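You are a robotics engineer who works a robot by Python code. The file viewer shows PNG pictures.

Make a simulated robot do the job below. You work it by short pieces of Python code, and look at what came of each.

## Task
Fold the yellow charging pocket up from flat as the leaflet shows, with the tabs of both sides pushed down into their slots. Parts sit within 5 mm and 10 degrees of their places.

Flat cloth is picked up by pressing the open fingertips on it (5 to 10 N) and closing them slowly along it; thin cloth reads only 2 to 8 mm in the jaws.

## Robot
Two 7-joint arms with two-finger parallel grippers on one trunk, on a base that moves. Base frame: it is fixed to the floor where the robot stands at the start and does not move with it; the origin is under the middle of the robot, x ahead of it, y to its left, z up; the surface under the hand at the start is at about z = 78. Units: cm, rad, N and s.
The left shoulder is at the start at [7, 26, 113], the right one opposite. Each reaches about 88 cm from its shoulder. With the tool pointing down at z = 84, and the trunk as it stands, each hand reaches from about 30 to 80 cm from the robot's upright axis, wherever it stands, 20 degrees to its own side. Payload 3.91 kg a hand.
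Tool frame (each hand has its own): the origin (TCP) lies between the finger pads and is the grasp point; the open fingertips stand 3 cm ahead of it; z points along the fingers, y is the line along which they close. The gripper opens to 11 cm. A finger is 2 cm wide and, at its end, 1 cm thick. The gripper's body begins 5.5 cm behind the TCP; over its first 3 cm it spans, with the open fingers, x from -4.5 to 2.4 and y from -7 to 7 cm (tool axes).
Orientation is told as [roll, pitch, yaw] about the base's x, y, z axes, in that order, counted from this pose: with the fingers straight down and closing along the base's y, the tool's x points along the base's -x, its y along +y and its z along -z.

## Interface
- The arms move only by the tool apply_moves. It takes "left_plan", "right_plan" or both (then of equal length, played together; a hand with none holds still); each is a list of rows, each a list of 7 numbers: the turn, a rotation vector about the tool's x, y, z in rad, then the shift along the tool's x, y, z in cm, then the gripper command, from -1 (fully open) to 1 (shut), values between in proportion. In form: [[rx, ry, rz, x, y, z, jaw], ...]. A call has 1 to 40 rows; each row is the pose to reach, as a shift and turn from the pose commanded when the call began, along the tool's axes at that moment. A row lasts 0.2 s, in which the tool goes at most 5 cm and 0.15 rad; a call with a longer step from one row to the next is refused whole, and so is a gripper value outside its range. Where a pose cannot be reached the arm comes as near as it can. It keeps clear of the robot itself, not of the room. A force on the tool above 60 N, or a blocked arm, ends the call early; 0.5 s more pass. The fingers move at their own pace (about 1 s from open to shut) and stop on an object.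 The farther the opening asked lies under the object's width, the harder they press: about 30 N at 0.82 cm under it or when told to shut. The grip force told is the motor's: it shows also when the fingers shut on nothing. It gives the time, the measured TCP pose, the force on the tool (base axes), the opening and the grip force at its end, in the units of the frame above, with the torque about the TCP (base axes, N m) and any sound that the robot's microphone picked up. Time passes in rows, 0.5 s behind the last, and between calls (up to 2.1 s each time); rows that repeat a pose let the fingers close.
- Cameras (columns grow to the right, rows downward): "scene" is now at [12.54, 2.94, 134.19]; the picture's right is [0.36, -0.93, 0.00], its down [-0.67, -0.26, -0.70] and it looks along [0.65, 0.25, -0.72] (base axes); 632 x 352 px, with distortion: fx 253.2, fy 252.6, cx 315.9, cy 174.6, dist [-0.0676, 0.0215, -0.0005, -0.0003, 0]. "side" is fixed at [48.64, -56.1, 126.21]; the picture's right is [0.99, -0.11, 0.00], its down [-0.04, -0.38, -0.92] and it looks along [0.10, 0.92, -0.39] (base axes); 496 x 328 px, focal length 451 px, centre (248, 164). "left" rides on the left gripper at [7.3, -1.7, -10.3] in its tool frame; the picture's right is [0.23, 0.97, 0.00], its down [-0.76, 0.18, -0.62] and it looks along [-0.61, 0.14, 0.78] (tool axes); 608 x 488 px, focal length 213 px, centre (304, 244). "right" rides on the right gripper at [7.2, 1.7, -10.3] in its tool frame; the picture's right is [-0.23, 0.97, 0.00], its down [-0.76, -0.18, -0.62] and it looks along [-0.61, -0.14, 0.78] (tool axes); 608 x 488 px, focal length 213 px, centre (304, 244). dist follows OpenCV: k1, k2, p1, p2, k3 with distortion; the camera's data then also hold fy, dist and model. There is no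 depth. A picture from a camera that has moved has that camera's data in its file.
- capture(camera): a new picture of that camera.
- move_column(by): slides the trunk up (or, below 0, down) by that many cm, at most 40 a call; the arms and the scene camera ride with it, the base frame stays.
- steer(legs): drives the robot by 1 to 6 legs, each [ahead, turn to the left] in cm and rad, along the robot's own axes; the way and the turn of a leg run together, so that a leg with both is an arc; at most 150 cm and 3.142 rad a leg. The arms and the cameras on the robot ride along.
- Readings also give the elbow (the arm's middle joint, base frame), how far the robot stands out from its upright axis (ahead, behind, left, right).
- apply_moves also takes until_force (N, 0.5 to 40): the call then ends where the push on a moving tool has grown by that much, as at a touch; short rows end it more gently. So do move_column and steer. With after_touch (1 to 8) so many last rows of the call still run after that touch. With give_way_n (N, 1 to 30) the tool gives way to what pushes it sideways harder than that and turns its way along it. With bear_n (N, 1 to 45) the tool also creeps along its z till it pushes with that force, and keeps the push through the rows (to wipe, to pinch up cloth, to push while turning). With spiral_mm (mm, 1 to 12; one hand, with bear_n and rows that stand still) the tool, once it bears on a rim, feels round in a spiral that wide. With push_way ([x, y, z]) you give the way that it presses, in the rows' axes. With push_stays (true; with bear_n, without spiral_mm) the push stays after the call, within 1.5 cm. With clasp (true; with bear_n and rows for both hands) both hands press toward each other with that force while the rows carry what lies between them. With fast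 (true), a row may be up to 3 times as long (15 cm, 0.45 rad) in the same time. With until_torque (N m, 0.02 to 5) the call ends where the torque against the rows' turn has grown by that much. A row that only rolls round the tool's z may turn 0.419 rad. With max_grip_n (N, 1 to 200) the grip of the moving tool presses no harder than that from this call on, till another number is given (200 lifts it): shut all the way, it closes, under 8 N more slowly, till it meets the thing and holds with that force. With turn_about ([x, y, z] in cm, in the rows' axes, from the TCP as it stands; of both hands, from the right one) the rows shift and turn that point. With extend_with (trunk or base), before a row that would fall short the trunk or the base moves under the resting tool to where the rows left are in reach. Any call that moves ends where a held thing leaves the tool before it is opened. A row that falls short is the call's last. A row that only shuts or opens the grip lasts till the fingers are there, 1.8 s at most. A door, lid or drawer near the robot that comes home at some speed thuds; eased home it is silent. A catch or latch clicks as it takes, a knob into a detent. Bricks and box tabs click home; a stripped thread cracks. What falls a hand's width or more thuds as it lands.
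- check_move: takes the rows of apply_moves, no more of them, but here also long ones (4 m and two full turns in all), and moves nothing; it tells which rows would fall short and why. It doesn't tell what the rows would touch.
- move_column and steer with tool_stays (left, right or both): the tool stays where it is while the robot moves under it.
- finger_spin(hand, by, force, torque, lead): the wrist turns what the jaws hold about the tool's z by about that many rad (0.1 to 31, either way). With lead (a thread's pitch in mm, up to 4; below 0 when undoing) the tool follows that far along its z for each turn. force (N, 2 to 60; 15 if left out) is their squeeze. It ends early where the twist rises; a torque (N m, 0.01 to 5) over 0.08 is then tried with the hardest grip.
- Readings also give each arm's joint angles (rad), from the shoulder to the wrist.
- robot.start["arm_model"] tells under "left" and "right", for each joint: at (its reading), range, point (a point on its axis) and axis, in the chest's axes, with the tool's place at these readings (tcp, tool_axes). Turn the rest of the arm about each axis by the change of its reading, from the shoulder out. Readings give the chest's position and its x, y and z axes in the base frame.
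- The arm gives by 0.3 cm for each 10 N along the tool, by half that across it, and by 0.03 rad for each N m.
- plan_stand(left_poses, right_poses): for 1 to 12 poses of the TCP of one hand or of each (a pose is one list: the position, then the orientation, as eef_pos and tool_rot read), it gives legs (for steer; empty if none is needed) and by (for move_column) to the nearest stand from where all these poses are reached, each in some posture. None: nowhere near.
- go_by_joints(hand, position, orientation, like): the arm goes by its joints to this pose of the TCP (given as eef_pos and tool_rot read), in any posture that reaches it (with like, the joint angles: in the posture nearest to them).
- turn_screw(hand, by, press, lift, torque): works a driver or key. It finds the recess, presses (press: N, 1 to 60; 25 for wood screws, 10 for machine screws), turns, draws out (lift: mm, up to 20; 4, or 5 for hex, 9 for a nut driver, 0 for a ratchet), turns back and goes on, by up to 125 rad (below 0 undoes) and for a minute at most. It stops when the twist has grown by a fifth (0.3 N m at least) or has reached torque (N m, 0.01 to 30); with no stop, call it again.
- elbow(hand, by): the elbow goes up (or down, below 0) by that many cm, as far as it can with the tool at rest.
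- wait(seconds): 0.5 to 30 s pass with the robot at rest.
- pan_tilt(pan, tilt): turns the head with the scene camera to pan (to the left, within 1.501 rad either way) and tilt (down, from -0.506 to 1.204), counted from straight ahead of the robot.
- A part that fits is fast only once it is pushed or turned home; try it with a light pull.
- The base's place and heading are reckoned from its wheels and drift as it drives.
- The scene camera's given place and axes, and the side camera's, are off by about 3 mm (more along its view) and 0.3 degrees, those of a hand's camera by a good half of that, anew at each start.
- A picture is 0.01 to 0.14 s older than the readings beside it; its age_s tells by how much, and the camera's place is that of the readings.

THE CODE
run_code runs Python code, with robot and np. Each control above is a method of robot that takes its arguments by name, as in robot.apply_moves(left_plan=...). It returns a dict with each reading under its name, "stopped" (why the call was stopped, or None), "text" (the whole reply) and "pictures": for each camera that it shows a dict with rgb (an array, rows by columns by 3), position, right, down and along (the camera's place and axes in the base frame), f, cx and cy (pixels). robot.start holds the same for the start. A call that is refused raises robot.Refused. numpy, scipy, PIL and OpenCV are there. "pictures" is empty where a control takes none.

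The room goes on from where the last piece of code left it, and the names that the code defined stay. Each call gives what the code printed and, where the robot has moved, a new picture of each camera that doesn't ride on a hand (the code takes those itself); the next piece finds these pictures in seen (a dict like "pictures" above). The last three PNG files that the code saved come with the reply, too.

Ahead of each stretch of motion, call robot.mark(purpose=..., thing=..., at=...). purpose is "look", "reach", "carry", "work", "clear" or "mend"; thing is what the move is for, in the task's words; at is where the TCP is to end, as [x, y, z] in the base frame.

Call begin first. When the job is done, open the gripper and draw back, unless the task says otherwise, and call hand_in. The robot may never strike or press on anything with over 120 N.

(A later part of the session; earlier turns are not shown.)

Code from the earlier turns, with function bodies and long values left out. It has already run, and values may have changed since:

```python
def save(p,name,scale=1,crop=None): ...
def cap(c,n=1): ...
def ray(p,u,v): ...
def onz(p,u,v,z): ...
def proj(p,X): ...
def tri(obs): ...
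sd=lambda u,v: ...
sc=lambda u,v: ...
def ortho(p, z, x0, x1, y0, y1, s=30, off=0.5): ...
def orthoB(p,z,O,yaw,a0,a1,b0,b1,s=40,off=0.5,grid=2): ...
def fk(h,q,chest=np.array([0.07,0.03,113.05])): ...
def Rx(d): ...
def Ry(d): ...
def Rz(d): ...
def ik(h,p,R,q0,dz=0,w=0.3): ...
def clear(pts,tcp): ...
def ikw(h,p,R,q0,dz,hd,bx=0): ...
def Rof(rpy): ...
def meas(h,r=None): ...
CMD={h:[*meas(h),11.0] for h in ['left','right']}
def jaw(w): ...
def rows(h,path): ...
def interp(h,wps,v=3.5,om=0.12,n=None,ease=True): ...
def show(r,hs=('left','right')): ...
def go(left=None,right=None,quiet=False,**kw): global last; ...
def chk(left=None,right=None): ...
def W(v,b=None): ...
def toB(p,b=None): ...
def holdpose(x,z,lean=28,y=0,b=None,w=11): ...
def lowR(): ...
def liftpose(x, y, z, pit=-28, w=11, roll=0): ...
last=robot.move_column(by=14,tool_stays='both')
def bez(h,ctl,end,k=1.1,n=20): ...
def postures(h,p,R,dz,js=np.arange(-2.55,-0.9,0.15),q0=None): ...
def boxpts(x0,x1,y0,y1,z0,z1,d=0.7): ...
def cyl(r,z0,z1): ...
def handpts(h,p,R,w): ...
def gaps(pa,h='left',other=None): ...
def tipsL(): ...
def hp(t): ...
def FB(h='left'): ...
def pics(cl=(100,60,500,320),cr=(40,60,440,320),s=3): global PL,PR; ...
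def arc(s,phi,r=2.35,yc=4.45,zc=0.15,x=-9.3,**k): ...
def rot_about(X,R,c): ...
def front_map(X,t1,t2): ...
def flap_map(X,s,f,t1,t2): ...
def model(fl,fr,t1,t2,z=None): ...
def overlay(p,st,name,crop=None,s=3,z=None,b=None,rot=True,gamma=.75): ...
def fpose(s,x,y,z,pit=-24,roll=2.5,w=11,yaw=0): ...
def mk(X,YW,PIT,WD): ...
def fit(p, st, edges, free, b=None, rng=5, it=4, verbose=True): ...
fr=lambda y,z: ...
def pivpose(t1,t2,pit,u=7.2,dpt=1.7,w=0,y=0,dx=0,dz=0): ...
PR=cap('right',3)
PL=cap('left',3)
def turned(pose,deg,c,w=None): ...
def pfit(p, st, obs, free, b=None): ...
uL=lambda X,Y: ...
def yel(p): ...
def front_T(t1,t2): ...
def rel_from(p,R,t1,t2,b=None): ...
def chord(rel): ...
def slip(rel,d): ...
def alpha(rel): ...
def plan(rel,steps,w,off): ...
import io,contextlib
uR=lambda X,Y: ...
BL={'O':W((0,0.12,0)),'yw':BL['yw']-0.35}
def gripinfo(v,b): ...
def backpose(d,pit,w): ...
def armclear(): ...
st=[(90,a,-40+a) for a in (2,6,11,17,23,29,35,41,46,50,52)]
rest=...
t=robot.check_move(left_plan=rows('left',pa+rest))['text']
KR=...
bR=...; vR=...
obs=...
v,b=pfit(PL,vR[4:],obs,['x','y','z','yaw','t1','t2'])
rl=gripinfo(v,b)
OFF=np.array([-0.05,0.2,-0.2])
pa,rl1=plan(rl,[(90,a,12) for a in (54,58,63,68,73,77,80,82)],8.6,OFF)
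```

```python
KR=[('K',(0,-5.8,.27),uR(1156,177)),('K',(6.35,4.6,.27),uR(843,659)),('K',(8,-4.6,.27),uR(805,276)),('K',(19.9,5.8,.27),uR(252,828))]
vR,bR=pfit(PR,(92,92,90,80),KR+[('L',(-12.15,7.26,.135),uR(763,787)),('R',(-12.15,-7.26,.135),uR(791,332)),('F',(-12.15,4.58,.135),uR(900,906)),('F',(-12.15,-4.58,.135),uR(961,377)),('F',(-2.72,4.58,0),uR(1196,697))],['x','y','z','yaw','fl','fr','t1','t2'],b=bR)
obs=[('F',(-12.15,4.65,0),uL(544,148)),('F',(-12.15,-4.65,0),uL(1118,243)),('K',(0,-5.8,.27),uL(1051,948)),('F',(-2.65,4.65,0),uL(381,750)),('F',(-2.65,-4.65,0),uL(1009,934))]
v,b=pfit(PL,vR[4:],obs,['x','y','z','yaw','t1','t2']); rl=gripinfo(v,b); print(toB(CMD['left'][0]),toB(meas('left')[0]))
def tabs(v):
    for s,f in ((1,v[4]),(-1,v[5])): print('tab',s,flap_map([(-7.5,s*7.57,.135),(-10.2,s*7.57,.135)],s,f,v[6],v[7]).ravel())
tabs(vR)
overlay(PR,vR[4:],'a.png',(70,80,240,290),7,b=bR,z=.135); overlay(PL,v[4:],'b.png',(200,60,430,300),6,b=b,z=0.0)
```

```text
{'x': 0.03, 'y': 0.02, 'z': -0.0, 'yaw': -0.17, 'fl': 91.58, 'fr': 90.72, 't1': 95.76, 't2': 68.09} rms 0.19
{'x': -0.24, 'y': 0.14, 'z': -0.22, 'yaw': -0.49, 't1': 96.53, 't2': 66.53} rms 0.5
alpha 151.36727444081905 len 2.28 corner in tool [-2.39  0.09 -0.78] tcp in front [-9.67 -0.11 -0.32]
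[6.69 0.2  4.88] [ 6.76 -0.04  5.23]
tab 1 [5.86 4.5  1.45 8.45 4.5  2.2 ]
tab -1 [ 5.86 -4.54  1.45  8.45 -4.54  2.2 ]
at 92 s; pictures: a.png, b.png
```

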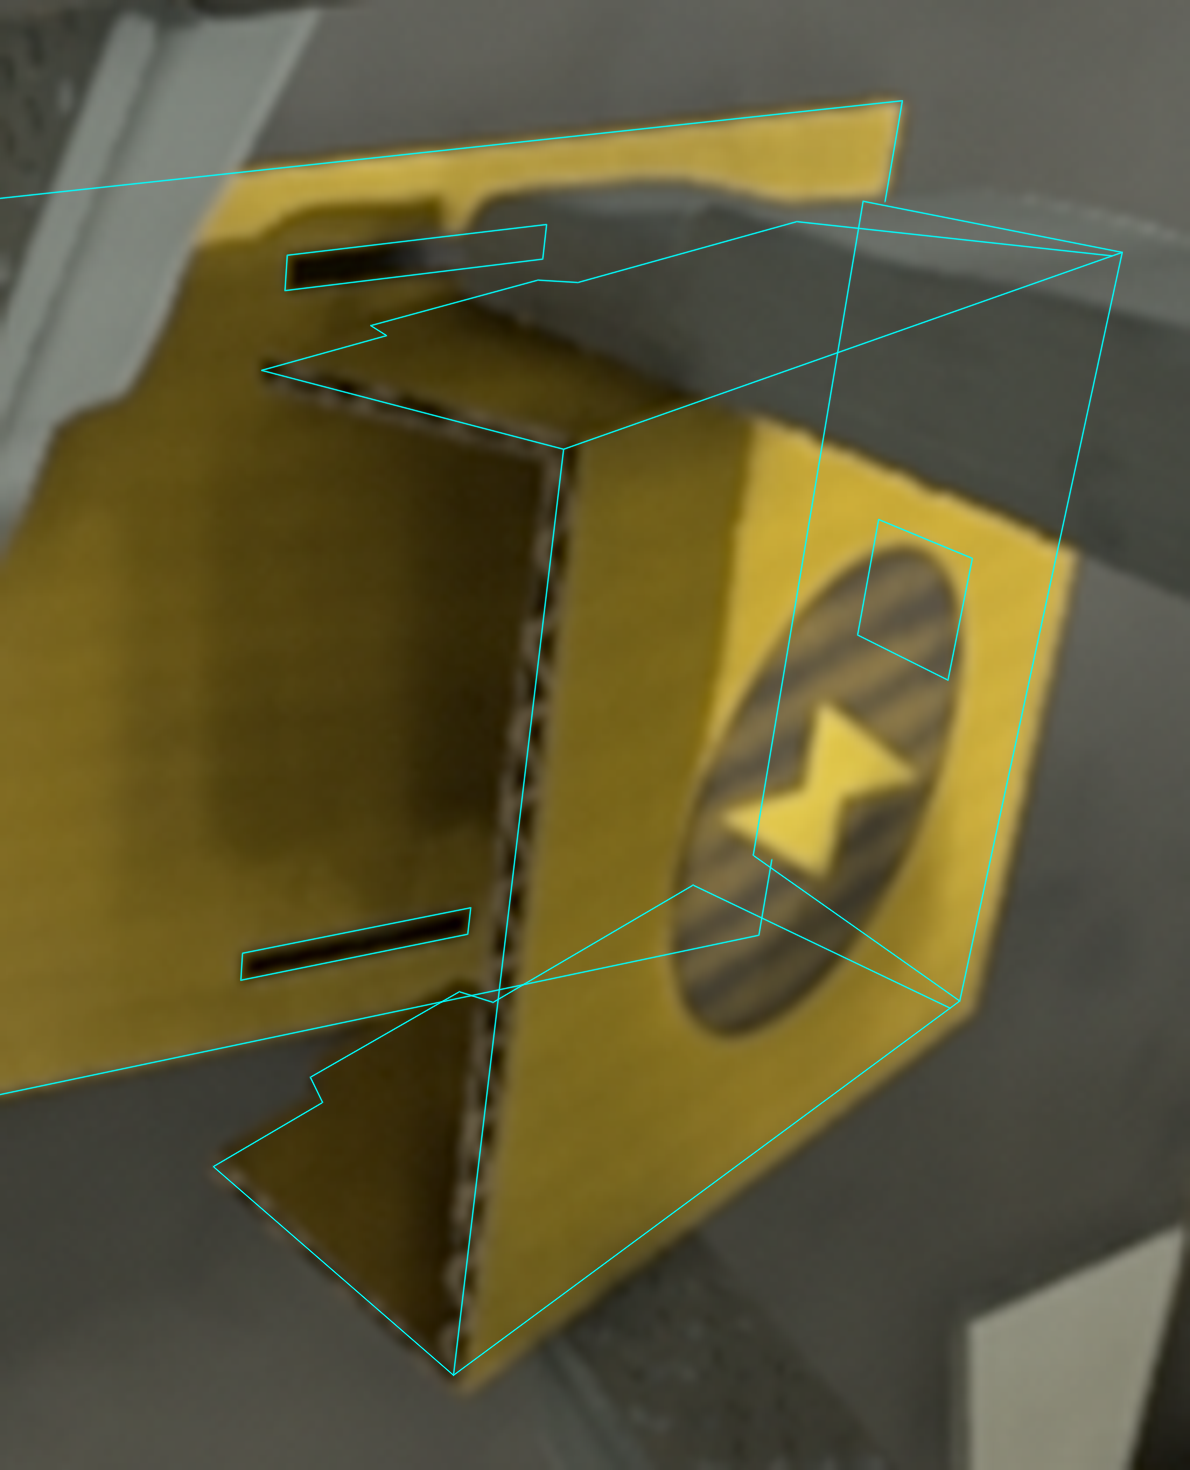

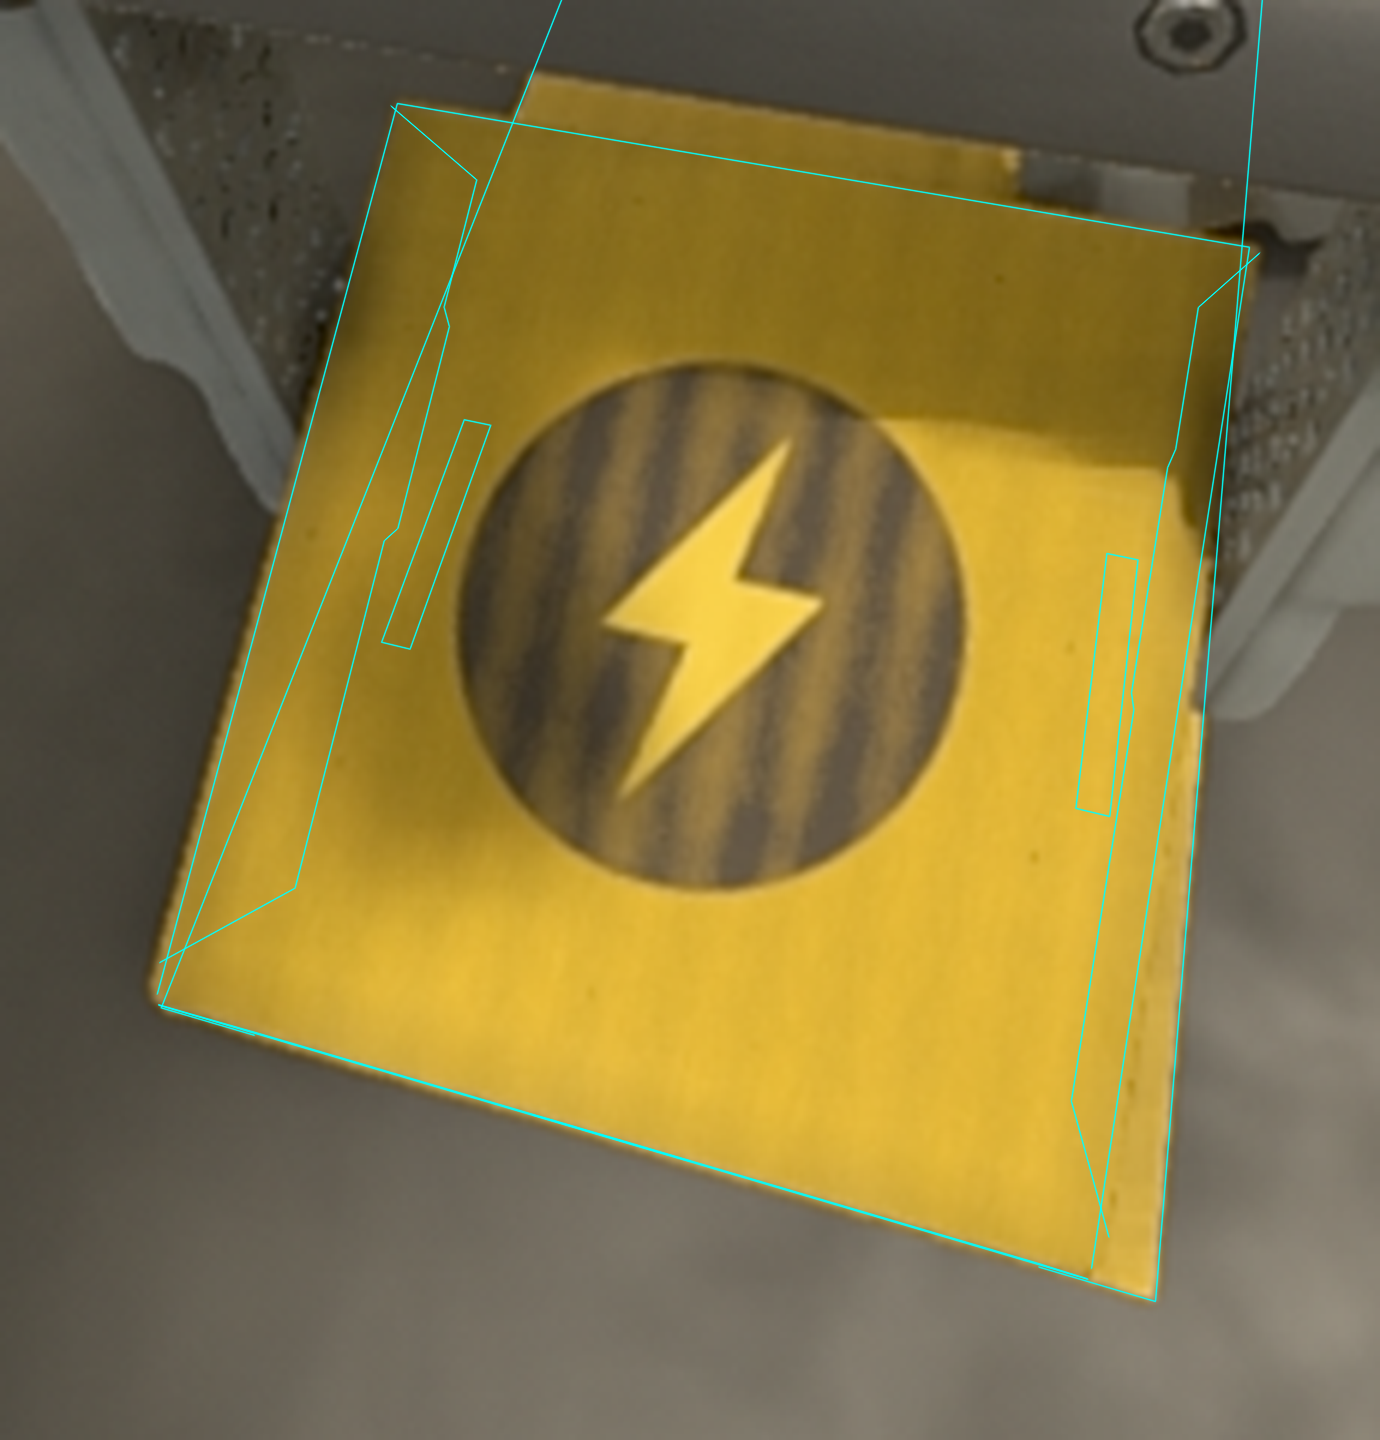

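```python
def relplan(rl,cur,st,w,dy=0):
    with contextlib.redirect_stdout(io.StringIO()): ps,r1=plan(rl,[cur]+st,w,np.zeros(3))
    d=CMD['left'][0]-ps[0][0]+dy*Rz(BL['yw'])[:,1]; return [(p+d,R,w) for p,R,w in ps[1:]],r1
pa,rl1=relplan(rl,(96,67.5,12),[(95.5,69.5,12),(94.3,73,12),(93,77,12),(92,80.5,12),(91.2,83,12)],8.6,dy=.08)
chk(left=pa+[(pa[-1][0]-np.array([0,0,1.3]),pa[-1][1],8.6)])
go(left=pa,max_grip_n=10); print(tipsL(),FB(),FB('right'))
pics((100,40,500,320),(70,80,240,290),7)
```

```text
every row is in reach
t 93.4 stopped: None
  left [59.83, 11.67, 82.0] [0.007, 0.209, -0.324] F [0.8, -1.3, 2.7] T [0.11, -0.03, -0.05] w 9.14 g 9.1 q [1.333, -0.236, -2.491, 0.403, -1.134, 0.744, 2.077] elb [41.89, 15.3, 116.05]
  * right_still pressing with 22
  * left joints allow a turn about the tool's z of [5.236, -1.047]
[[ 5.21  4.66  1.3 ]
 [ 5.21 -4.48  1.24]] [ 1.17 -0.98  2.7 ] [-0.13  1.01 22.1 ]
at 93 s; pictures: scene, side, b.png
```

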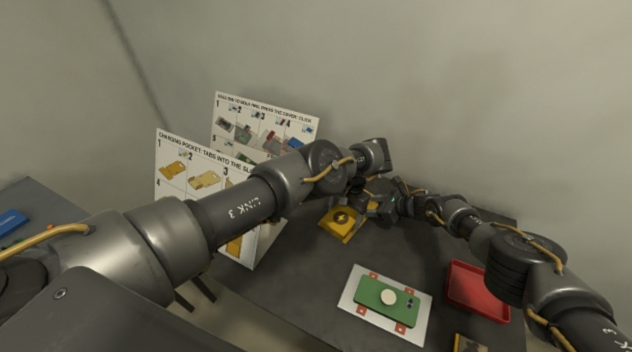

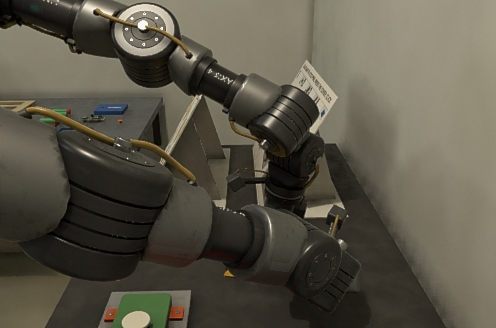

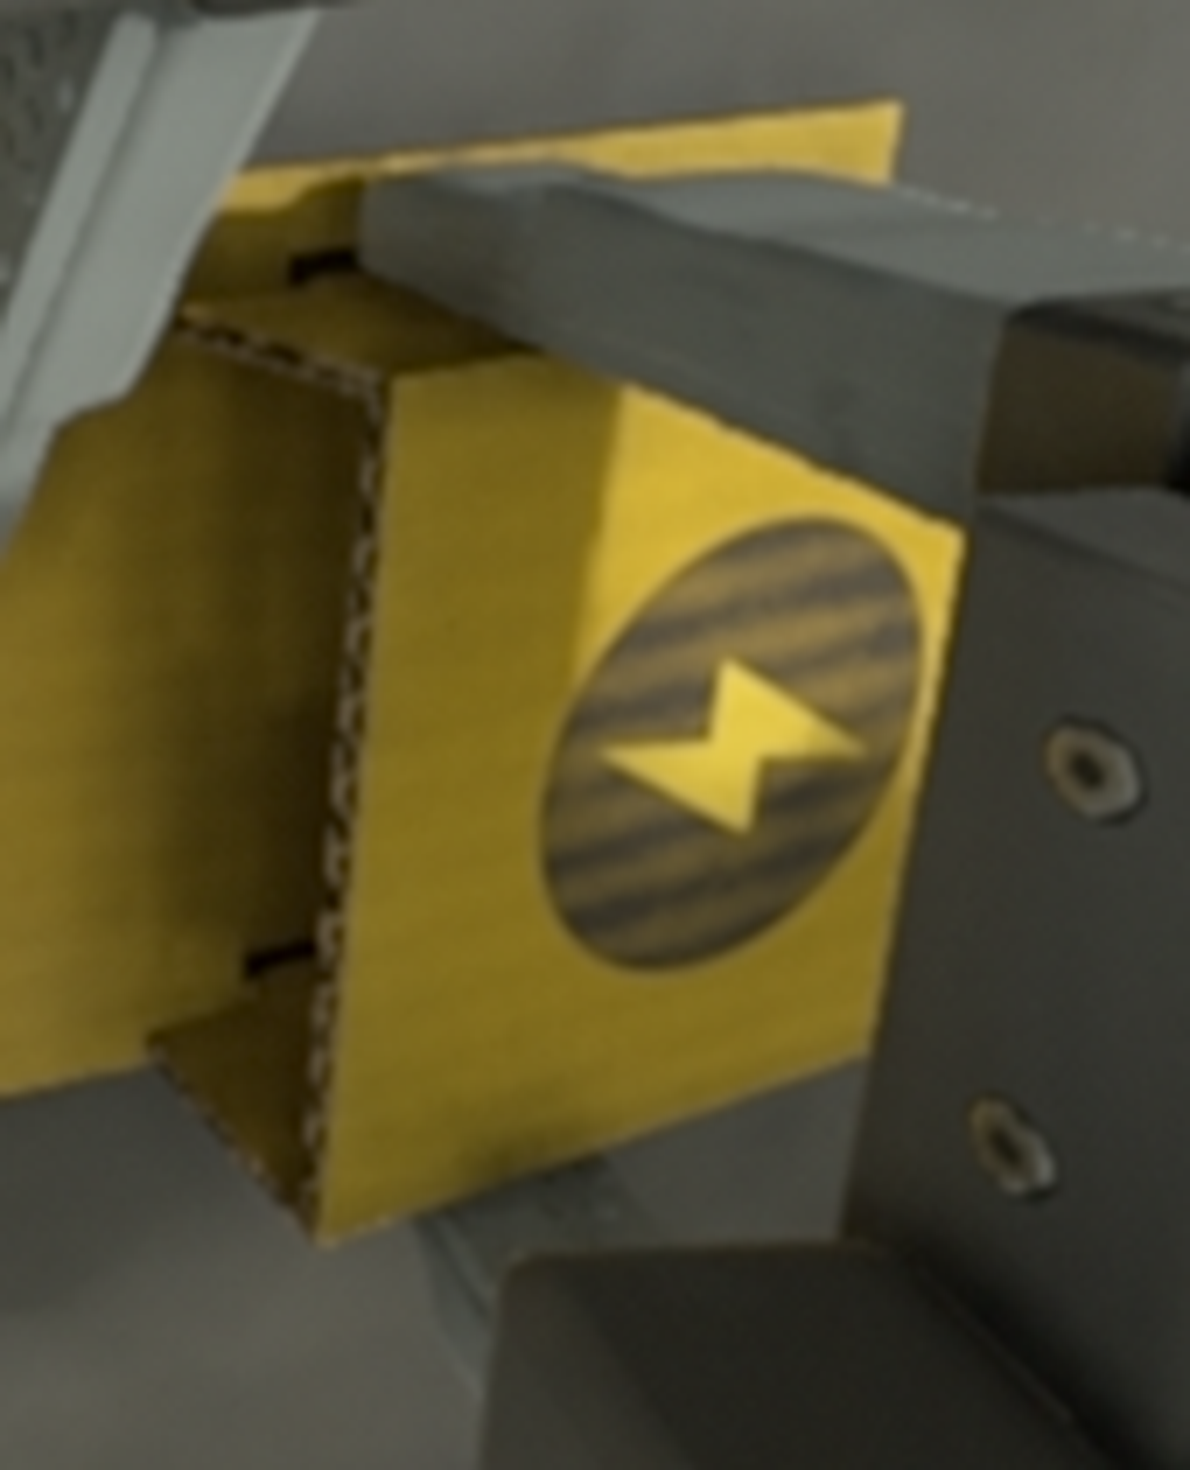

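```python
u7=lambda X,Y:np.array([240-X/7,290-Y/7])
KR=[('K',(0,-5.8,.27),u7(904,101)),('K',(8,4.6,.27),u7(243,968)),('K',(8,-4.6,.27),u7(288,272)),('K',(19.9,5.8,.27),uR(252,828))]
vR,bR=pfit(PR,(92,92,90,80),KR+[('L',(-12.15,7.26,.135),u7(147,1048)),('R',(-12.15,-7.26,.135),u7(176,322)),('F',(-12.15,4.58,.135),u7(311,1232)),('F',(-12.15,-4.58,.135),u7(380,387))],['x','y','z','yaw','fl','fr','t1','t2'],b=bR); tabs(vR)
overlay(PR,vR[4:],'a.png',(70,80,240,290),7,b=bR,z=.135,gamma=.55); overlay(PL,vR[4:],'b.png',(200,60,430,300),6,b=b,z=0.0)
print(last['chest position'])
```

```text
{'x': 0.02, 'y': -0.02, 'z': 0.03, 'yaw': 0.04, 'fl': 90.9, 'fr': 91.39, 't1': 93.62, 't2': 80.83} rms 0.14
tab 1 [5.38 4.53 0.49 8.07 4.53 0.75]
tab -1 [ 5.38 -4.51  0.49  8.07 -4.51  0.75]
[-0.34, -0.05, 127.08]
at 93 s; pictures: a.png, b.png
```

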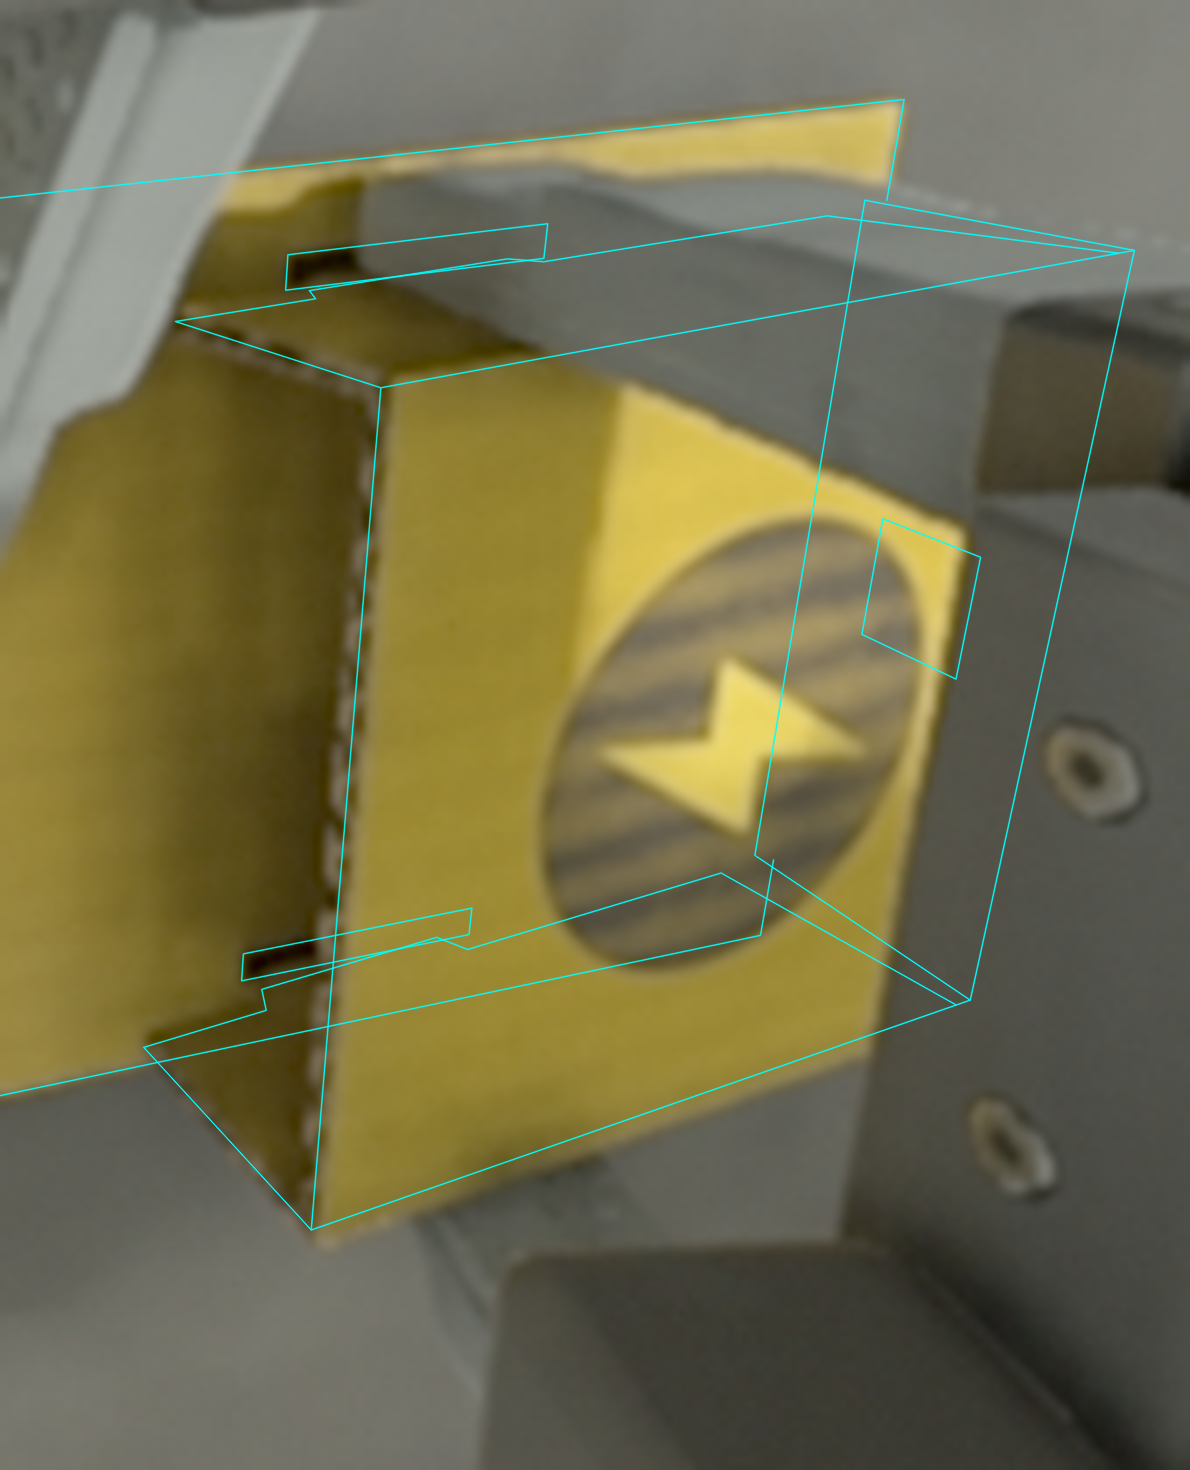

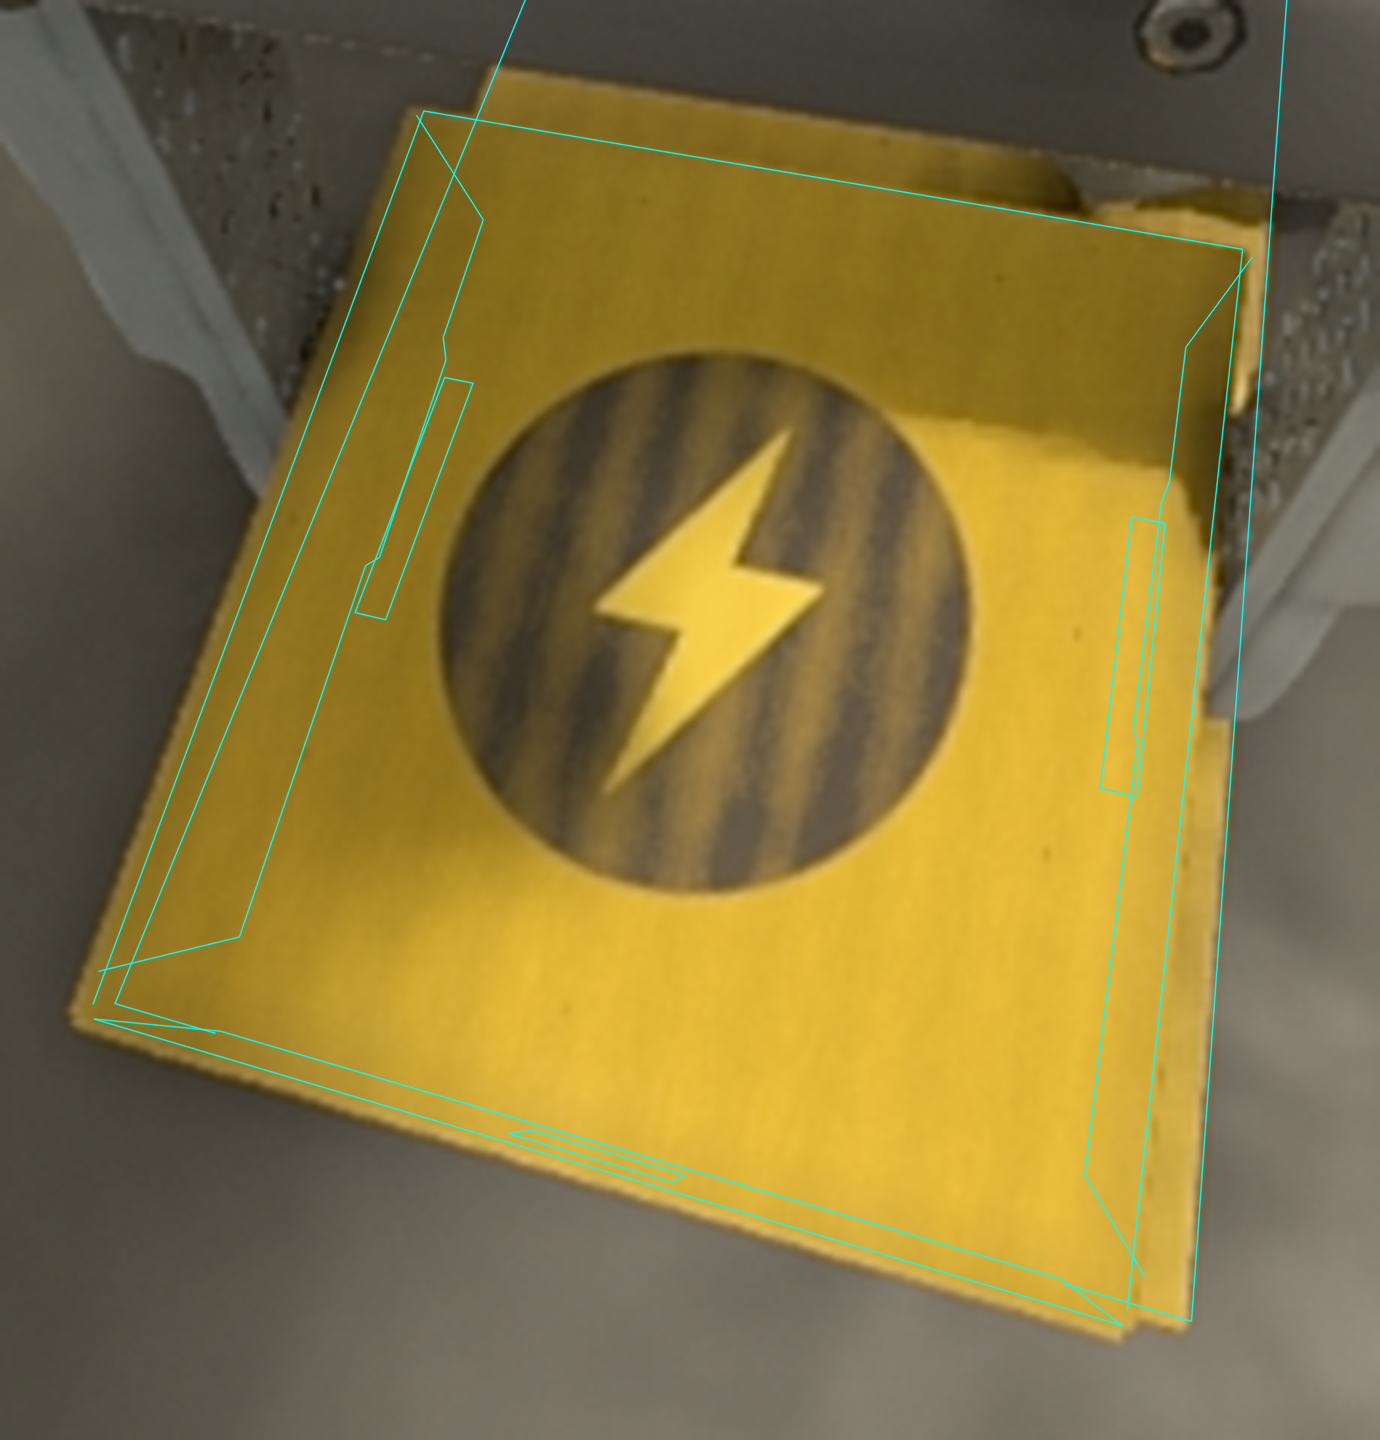

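```python
def shift(h,ds,w=None):
    p,R,w0=CMD[h]; return [(p+Rz(BL['yw'])@np.array(d,float),R,w0 if w is None else w) for d in ds]
pa=shift('left',[(-.08,0,-.03),(-.15,0,-.15),(-.16,0,-.32),(-.16,0,-.5),(-.16,0,-.66),(-.16,0,-.8)])
robot.mark(purpose='work',thing='tabs of both sides, into their slots',at=list(map(float,pa[-1][0])))
go(left=pa,max_grip_n=7); print(tipsL(),FB(),FB('right'))
pics((100,40,500,320),(70,80,240,290),7)
overlay(PR,(90,90,90.5,89.5),'a.png',(70,80,240,290),7,b=bR,z=.135,gamma=.55)
```

```text
t 95.1 stopped: None
  left [59.65, 11.75, 81.37] [-0.002, 0.206, -0.327] F [-1.4, -2.5, 12.3] T [-0.06, 0.02, -0.05] w 9.15 g 5.6 q [1.321, -0.23, -2.48, 0.398, -1.126, 0.733, 2.072] elb [41.65, 15.39, 115.85]
  * right_still pressing with 22
  * left joints allow a turn about the tool's z of [5.236, -1.047]
[[ 5.03  4.67  0.63]
 [ 5.02 -4.48  0.65]] [-0.53 -2.82 12.3 ] [ 0.89 -0.44 21.3 ]
at 95 s; pictures: scene, side, b.png, a.png
```

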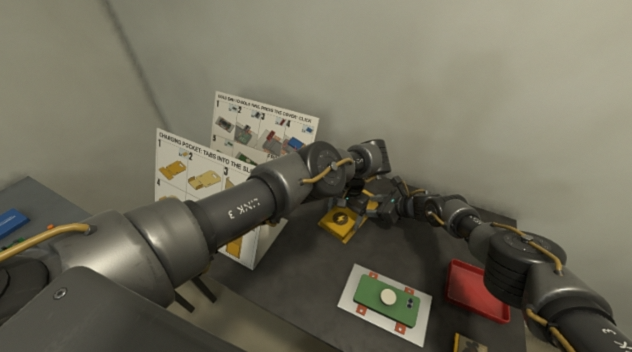

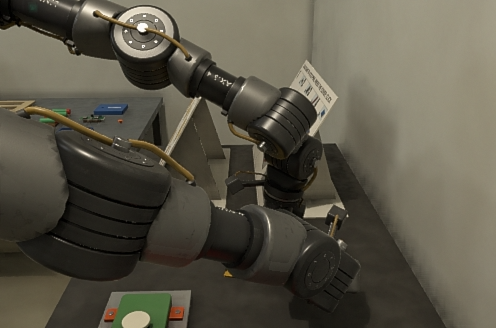

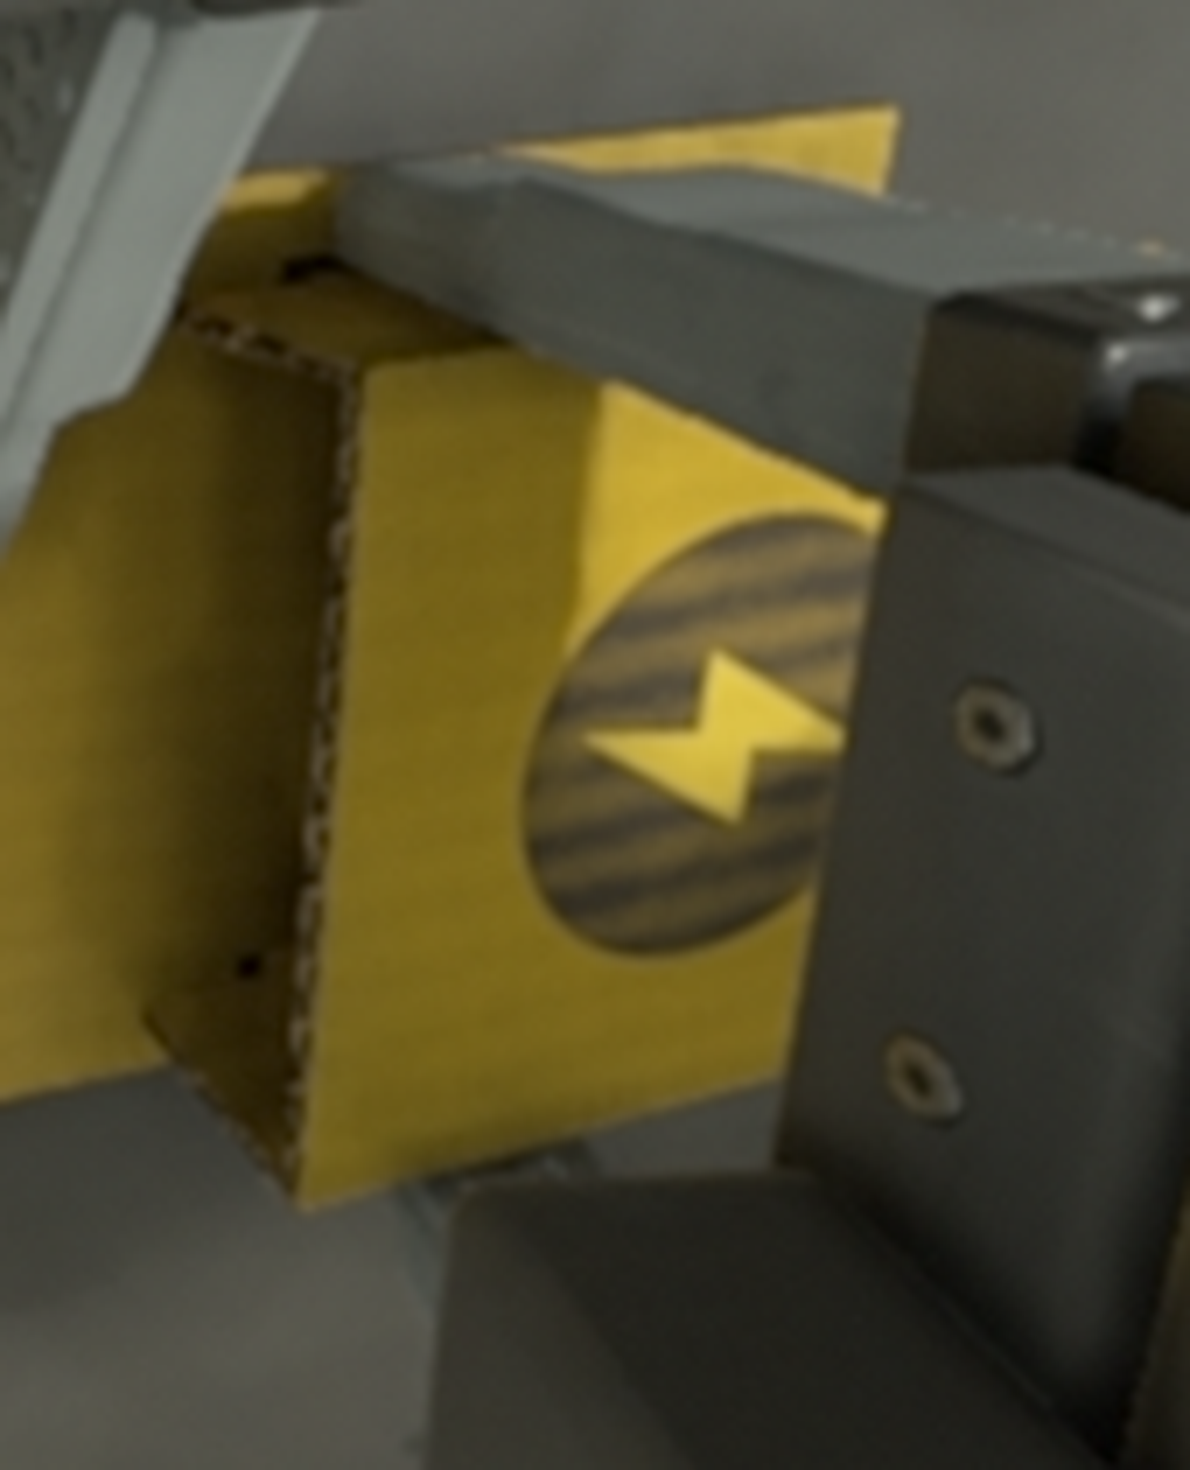

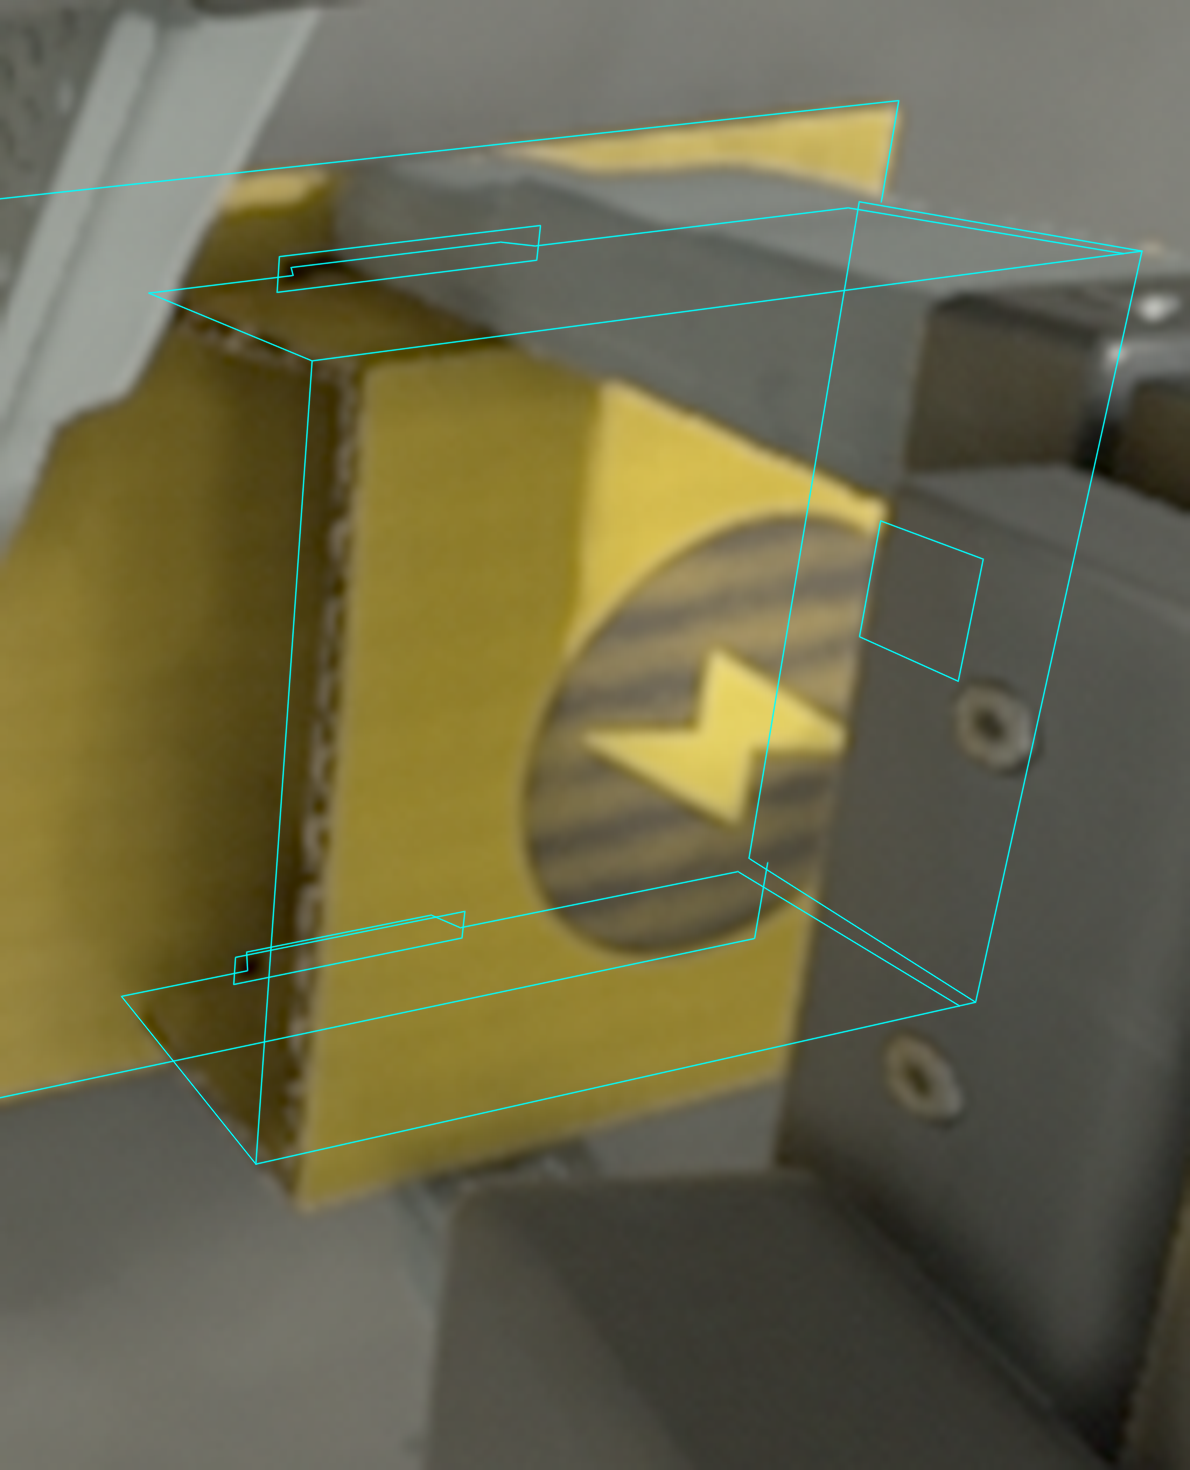

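```python
KR=[('K',(0,-5.8,.27),u7(901,105)),('K',(8,4.6,.27),u7(237,971)),('K',(8,-4.6,.27),u7(282,274)),('K',(19.9,5.8,.27),uR(249,828))]
vR,bR=pfit(PR,(92,92,90,80),KR+[('L',(-12.15,7.26,.135),u7(136,1018)),('R',(-11.65-.5,-6.8,.135),u7(193,322)),('F',(-12.15,4.58,.135),u7(291,1198)),('F',(-12.15,-4.58,.135),u7(352,377))],['x','y','z','yaw','fl','fr','t1','t2'],b=bR); tabs(vR)
overlay(PL,vR[4:],'b.png',(200,60,430,300),6,b=b,z=0.0)
save(cap('scene',5),'a.png',12,(305,180,395,255))
CMD['right'][0],CMD['right'][1]=meas('right'); Lnow=(*meas('left'),9.2)
for kw in [dict(x=2.5,lean=62,y=-.5,w=0.5),dict(x=-1.2,lean=50,y=0,w=11),dict(x=-0.6,lean=58,y=0,w=11),dict(x=-1.5,lean=58,y=0,w=11),dict(x=14.2,lean=62,y=0,w=11),dict(x=14.2,lean=70,y=0,w=11)]:
    hp_=holdpose(z=3.3,**kw); print(kw); gaps([hp_],'right',other=Lnow)
```

```text
{'x': -0.08, 'y': 0.04, 'z': -0.06, 'yaw': -0.07, 'fl': 92.1, 'fr': 91.38, 't1': 90.95, 't2': 86.02} rms 0.16
tab 1 [5.13 4.47 0.27 7.83 4.47 0.42]
tab -1 [ 5.13 -4.51  0.27  7.83 -4.51  0.41]
{'x': 2.5, 'lean': 62, 'y': -0.5, 'w': 0.5}
stand/other hand/table
 [[15.75]
 [ 0.17]
 [ 3.3 ]]
{'x': -1.2, 'lean': 50, 'y': 0, 'w': 11}
stand/other hand/table
 [[14.87]
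 [ 0.09]
 [ 3.3 ]]
{'x': -0.6, 'lean': 58, 'y': 0, 'w': 11}
stand/other hand/table
 [[15.13]
 [ 0.07]
 [ 3.3 ]]
{'x': -1.5, 'lean': 58, 'y': 0, 'w': 11}
stand/other hand/table
 [[15.11]
 [ 0.27]
 [ 3.3 ]]
{'x': 14.2, 'lean': 62, 'y': 0, 'w': 11}
stand/other hand/table
 [[15.53]
 [ 0.06]
 [ 3.3 ]]
{'x': 14.2, 'lean': 70, 'y': 0, 'w': 11}
stand/other hand/table
 [[15.79]
 [ 0.09]
 [ 3.09]]
at 95 s; pictures: b.png, a.png
```

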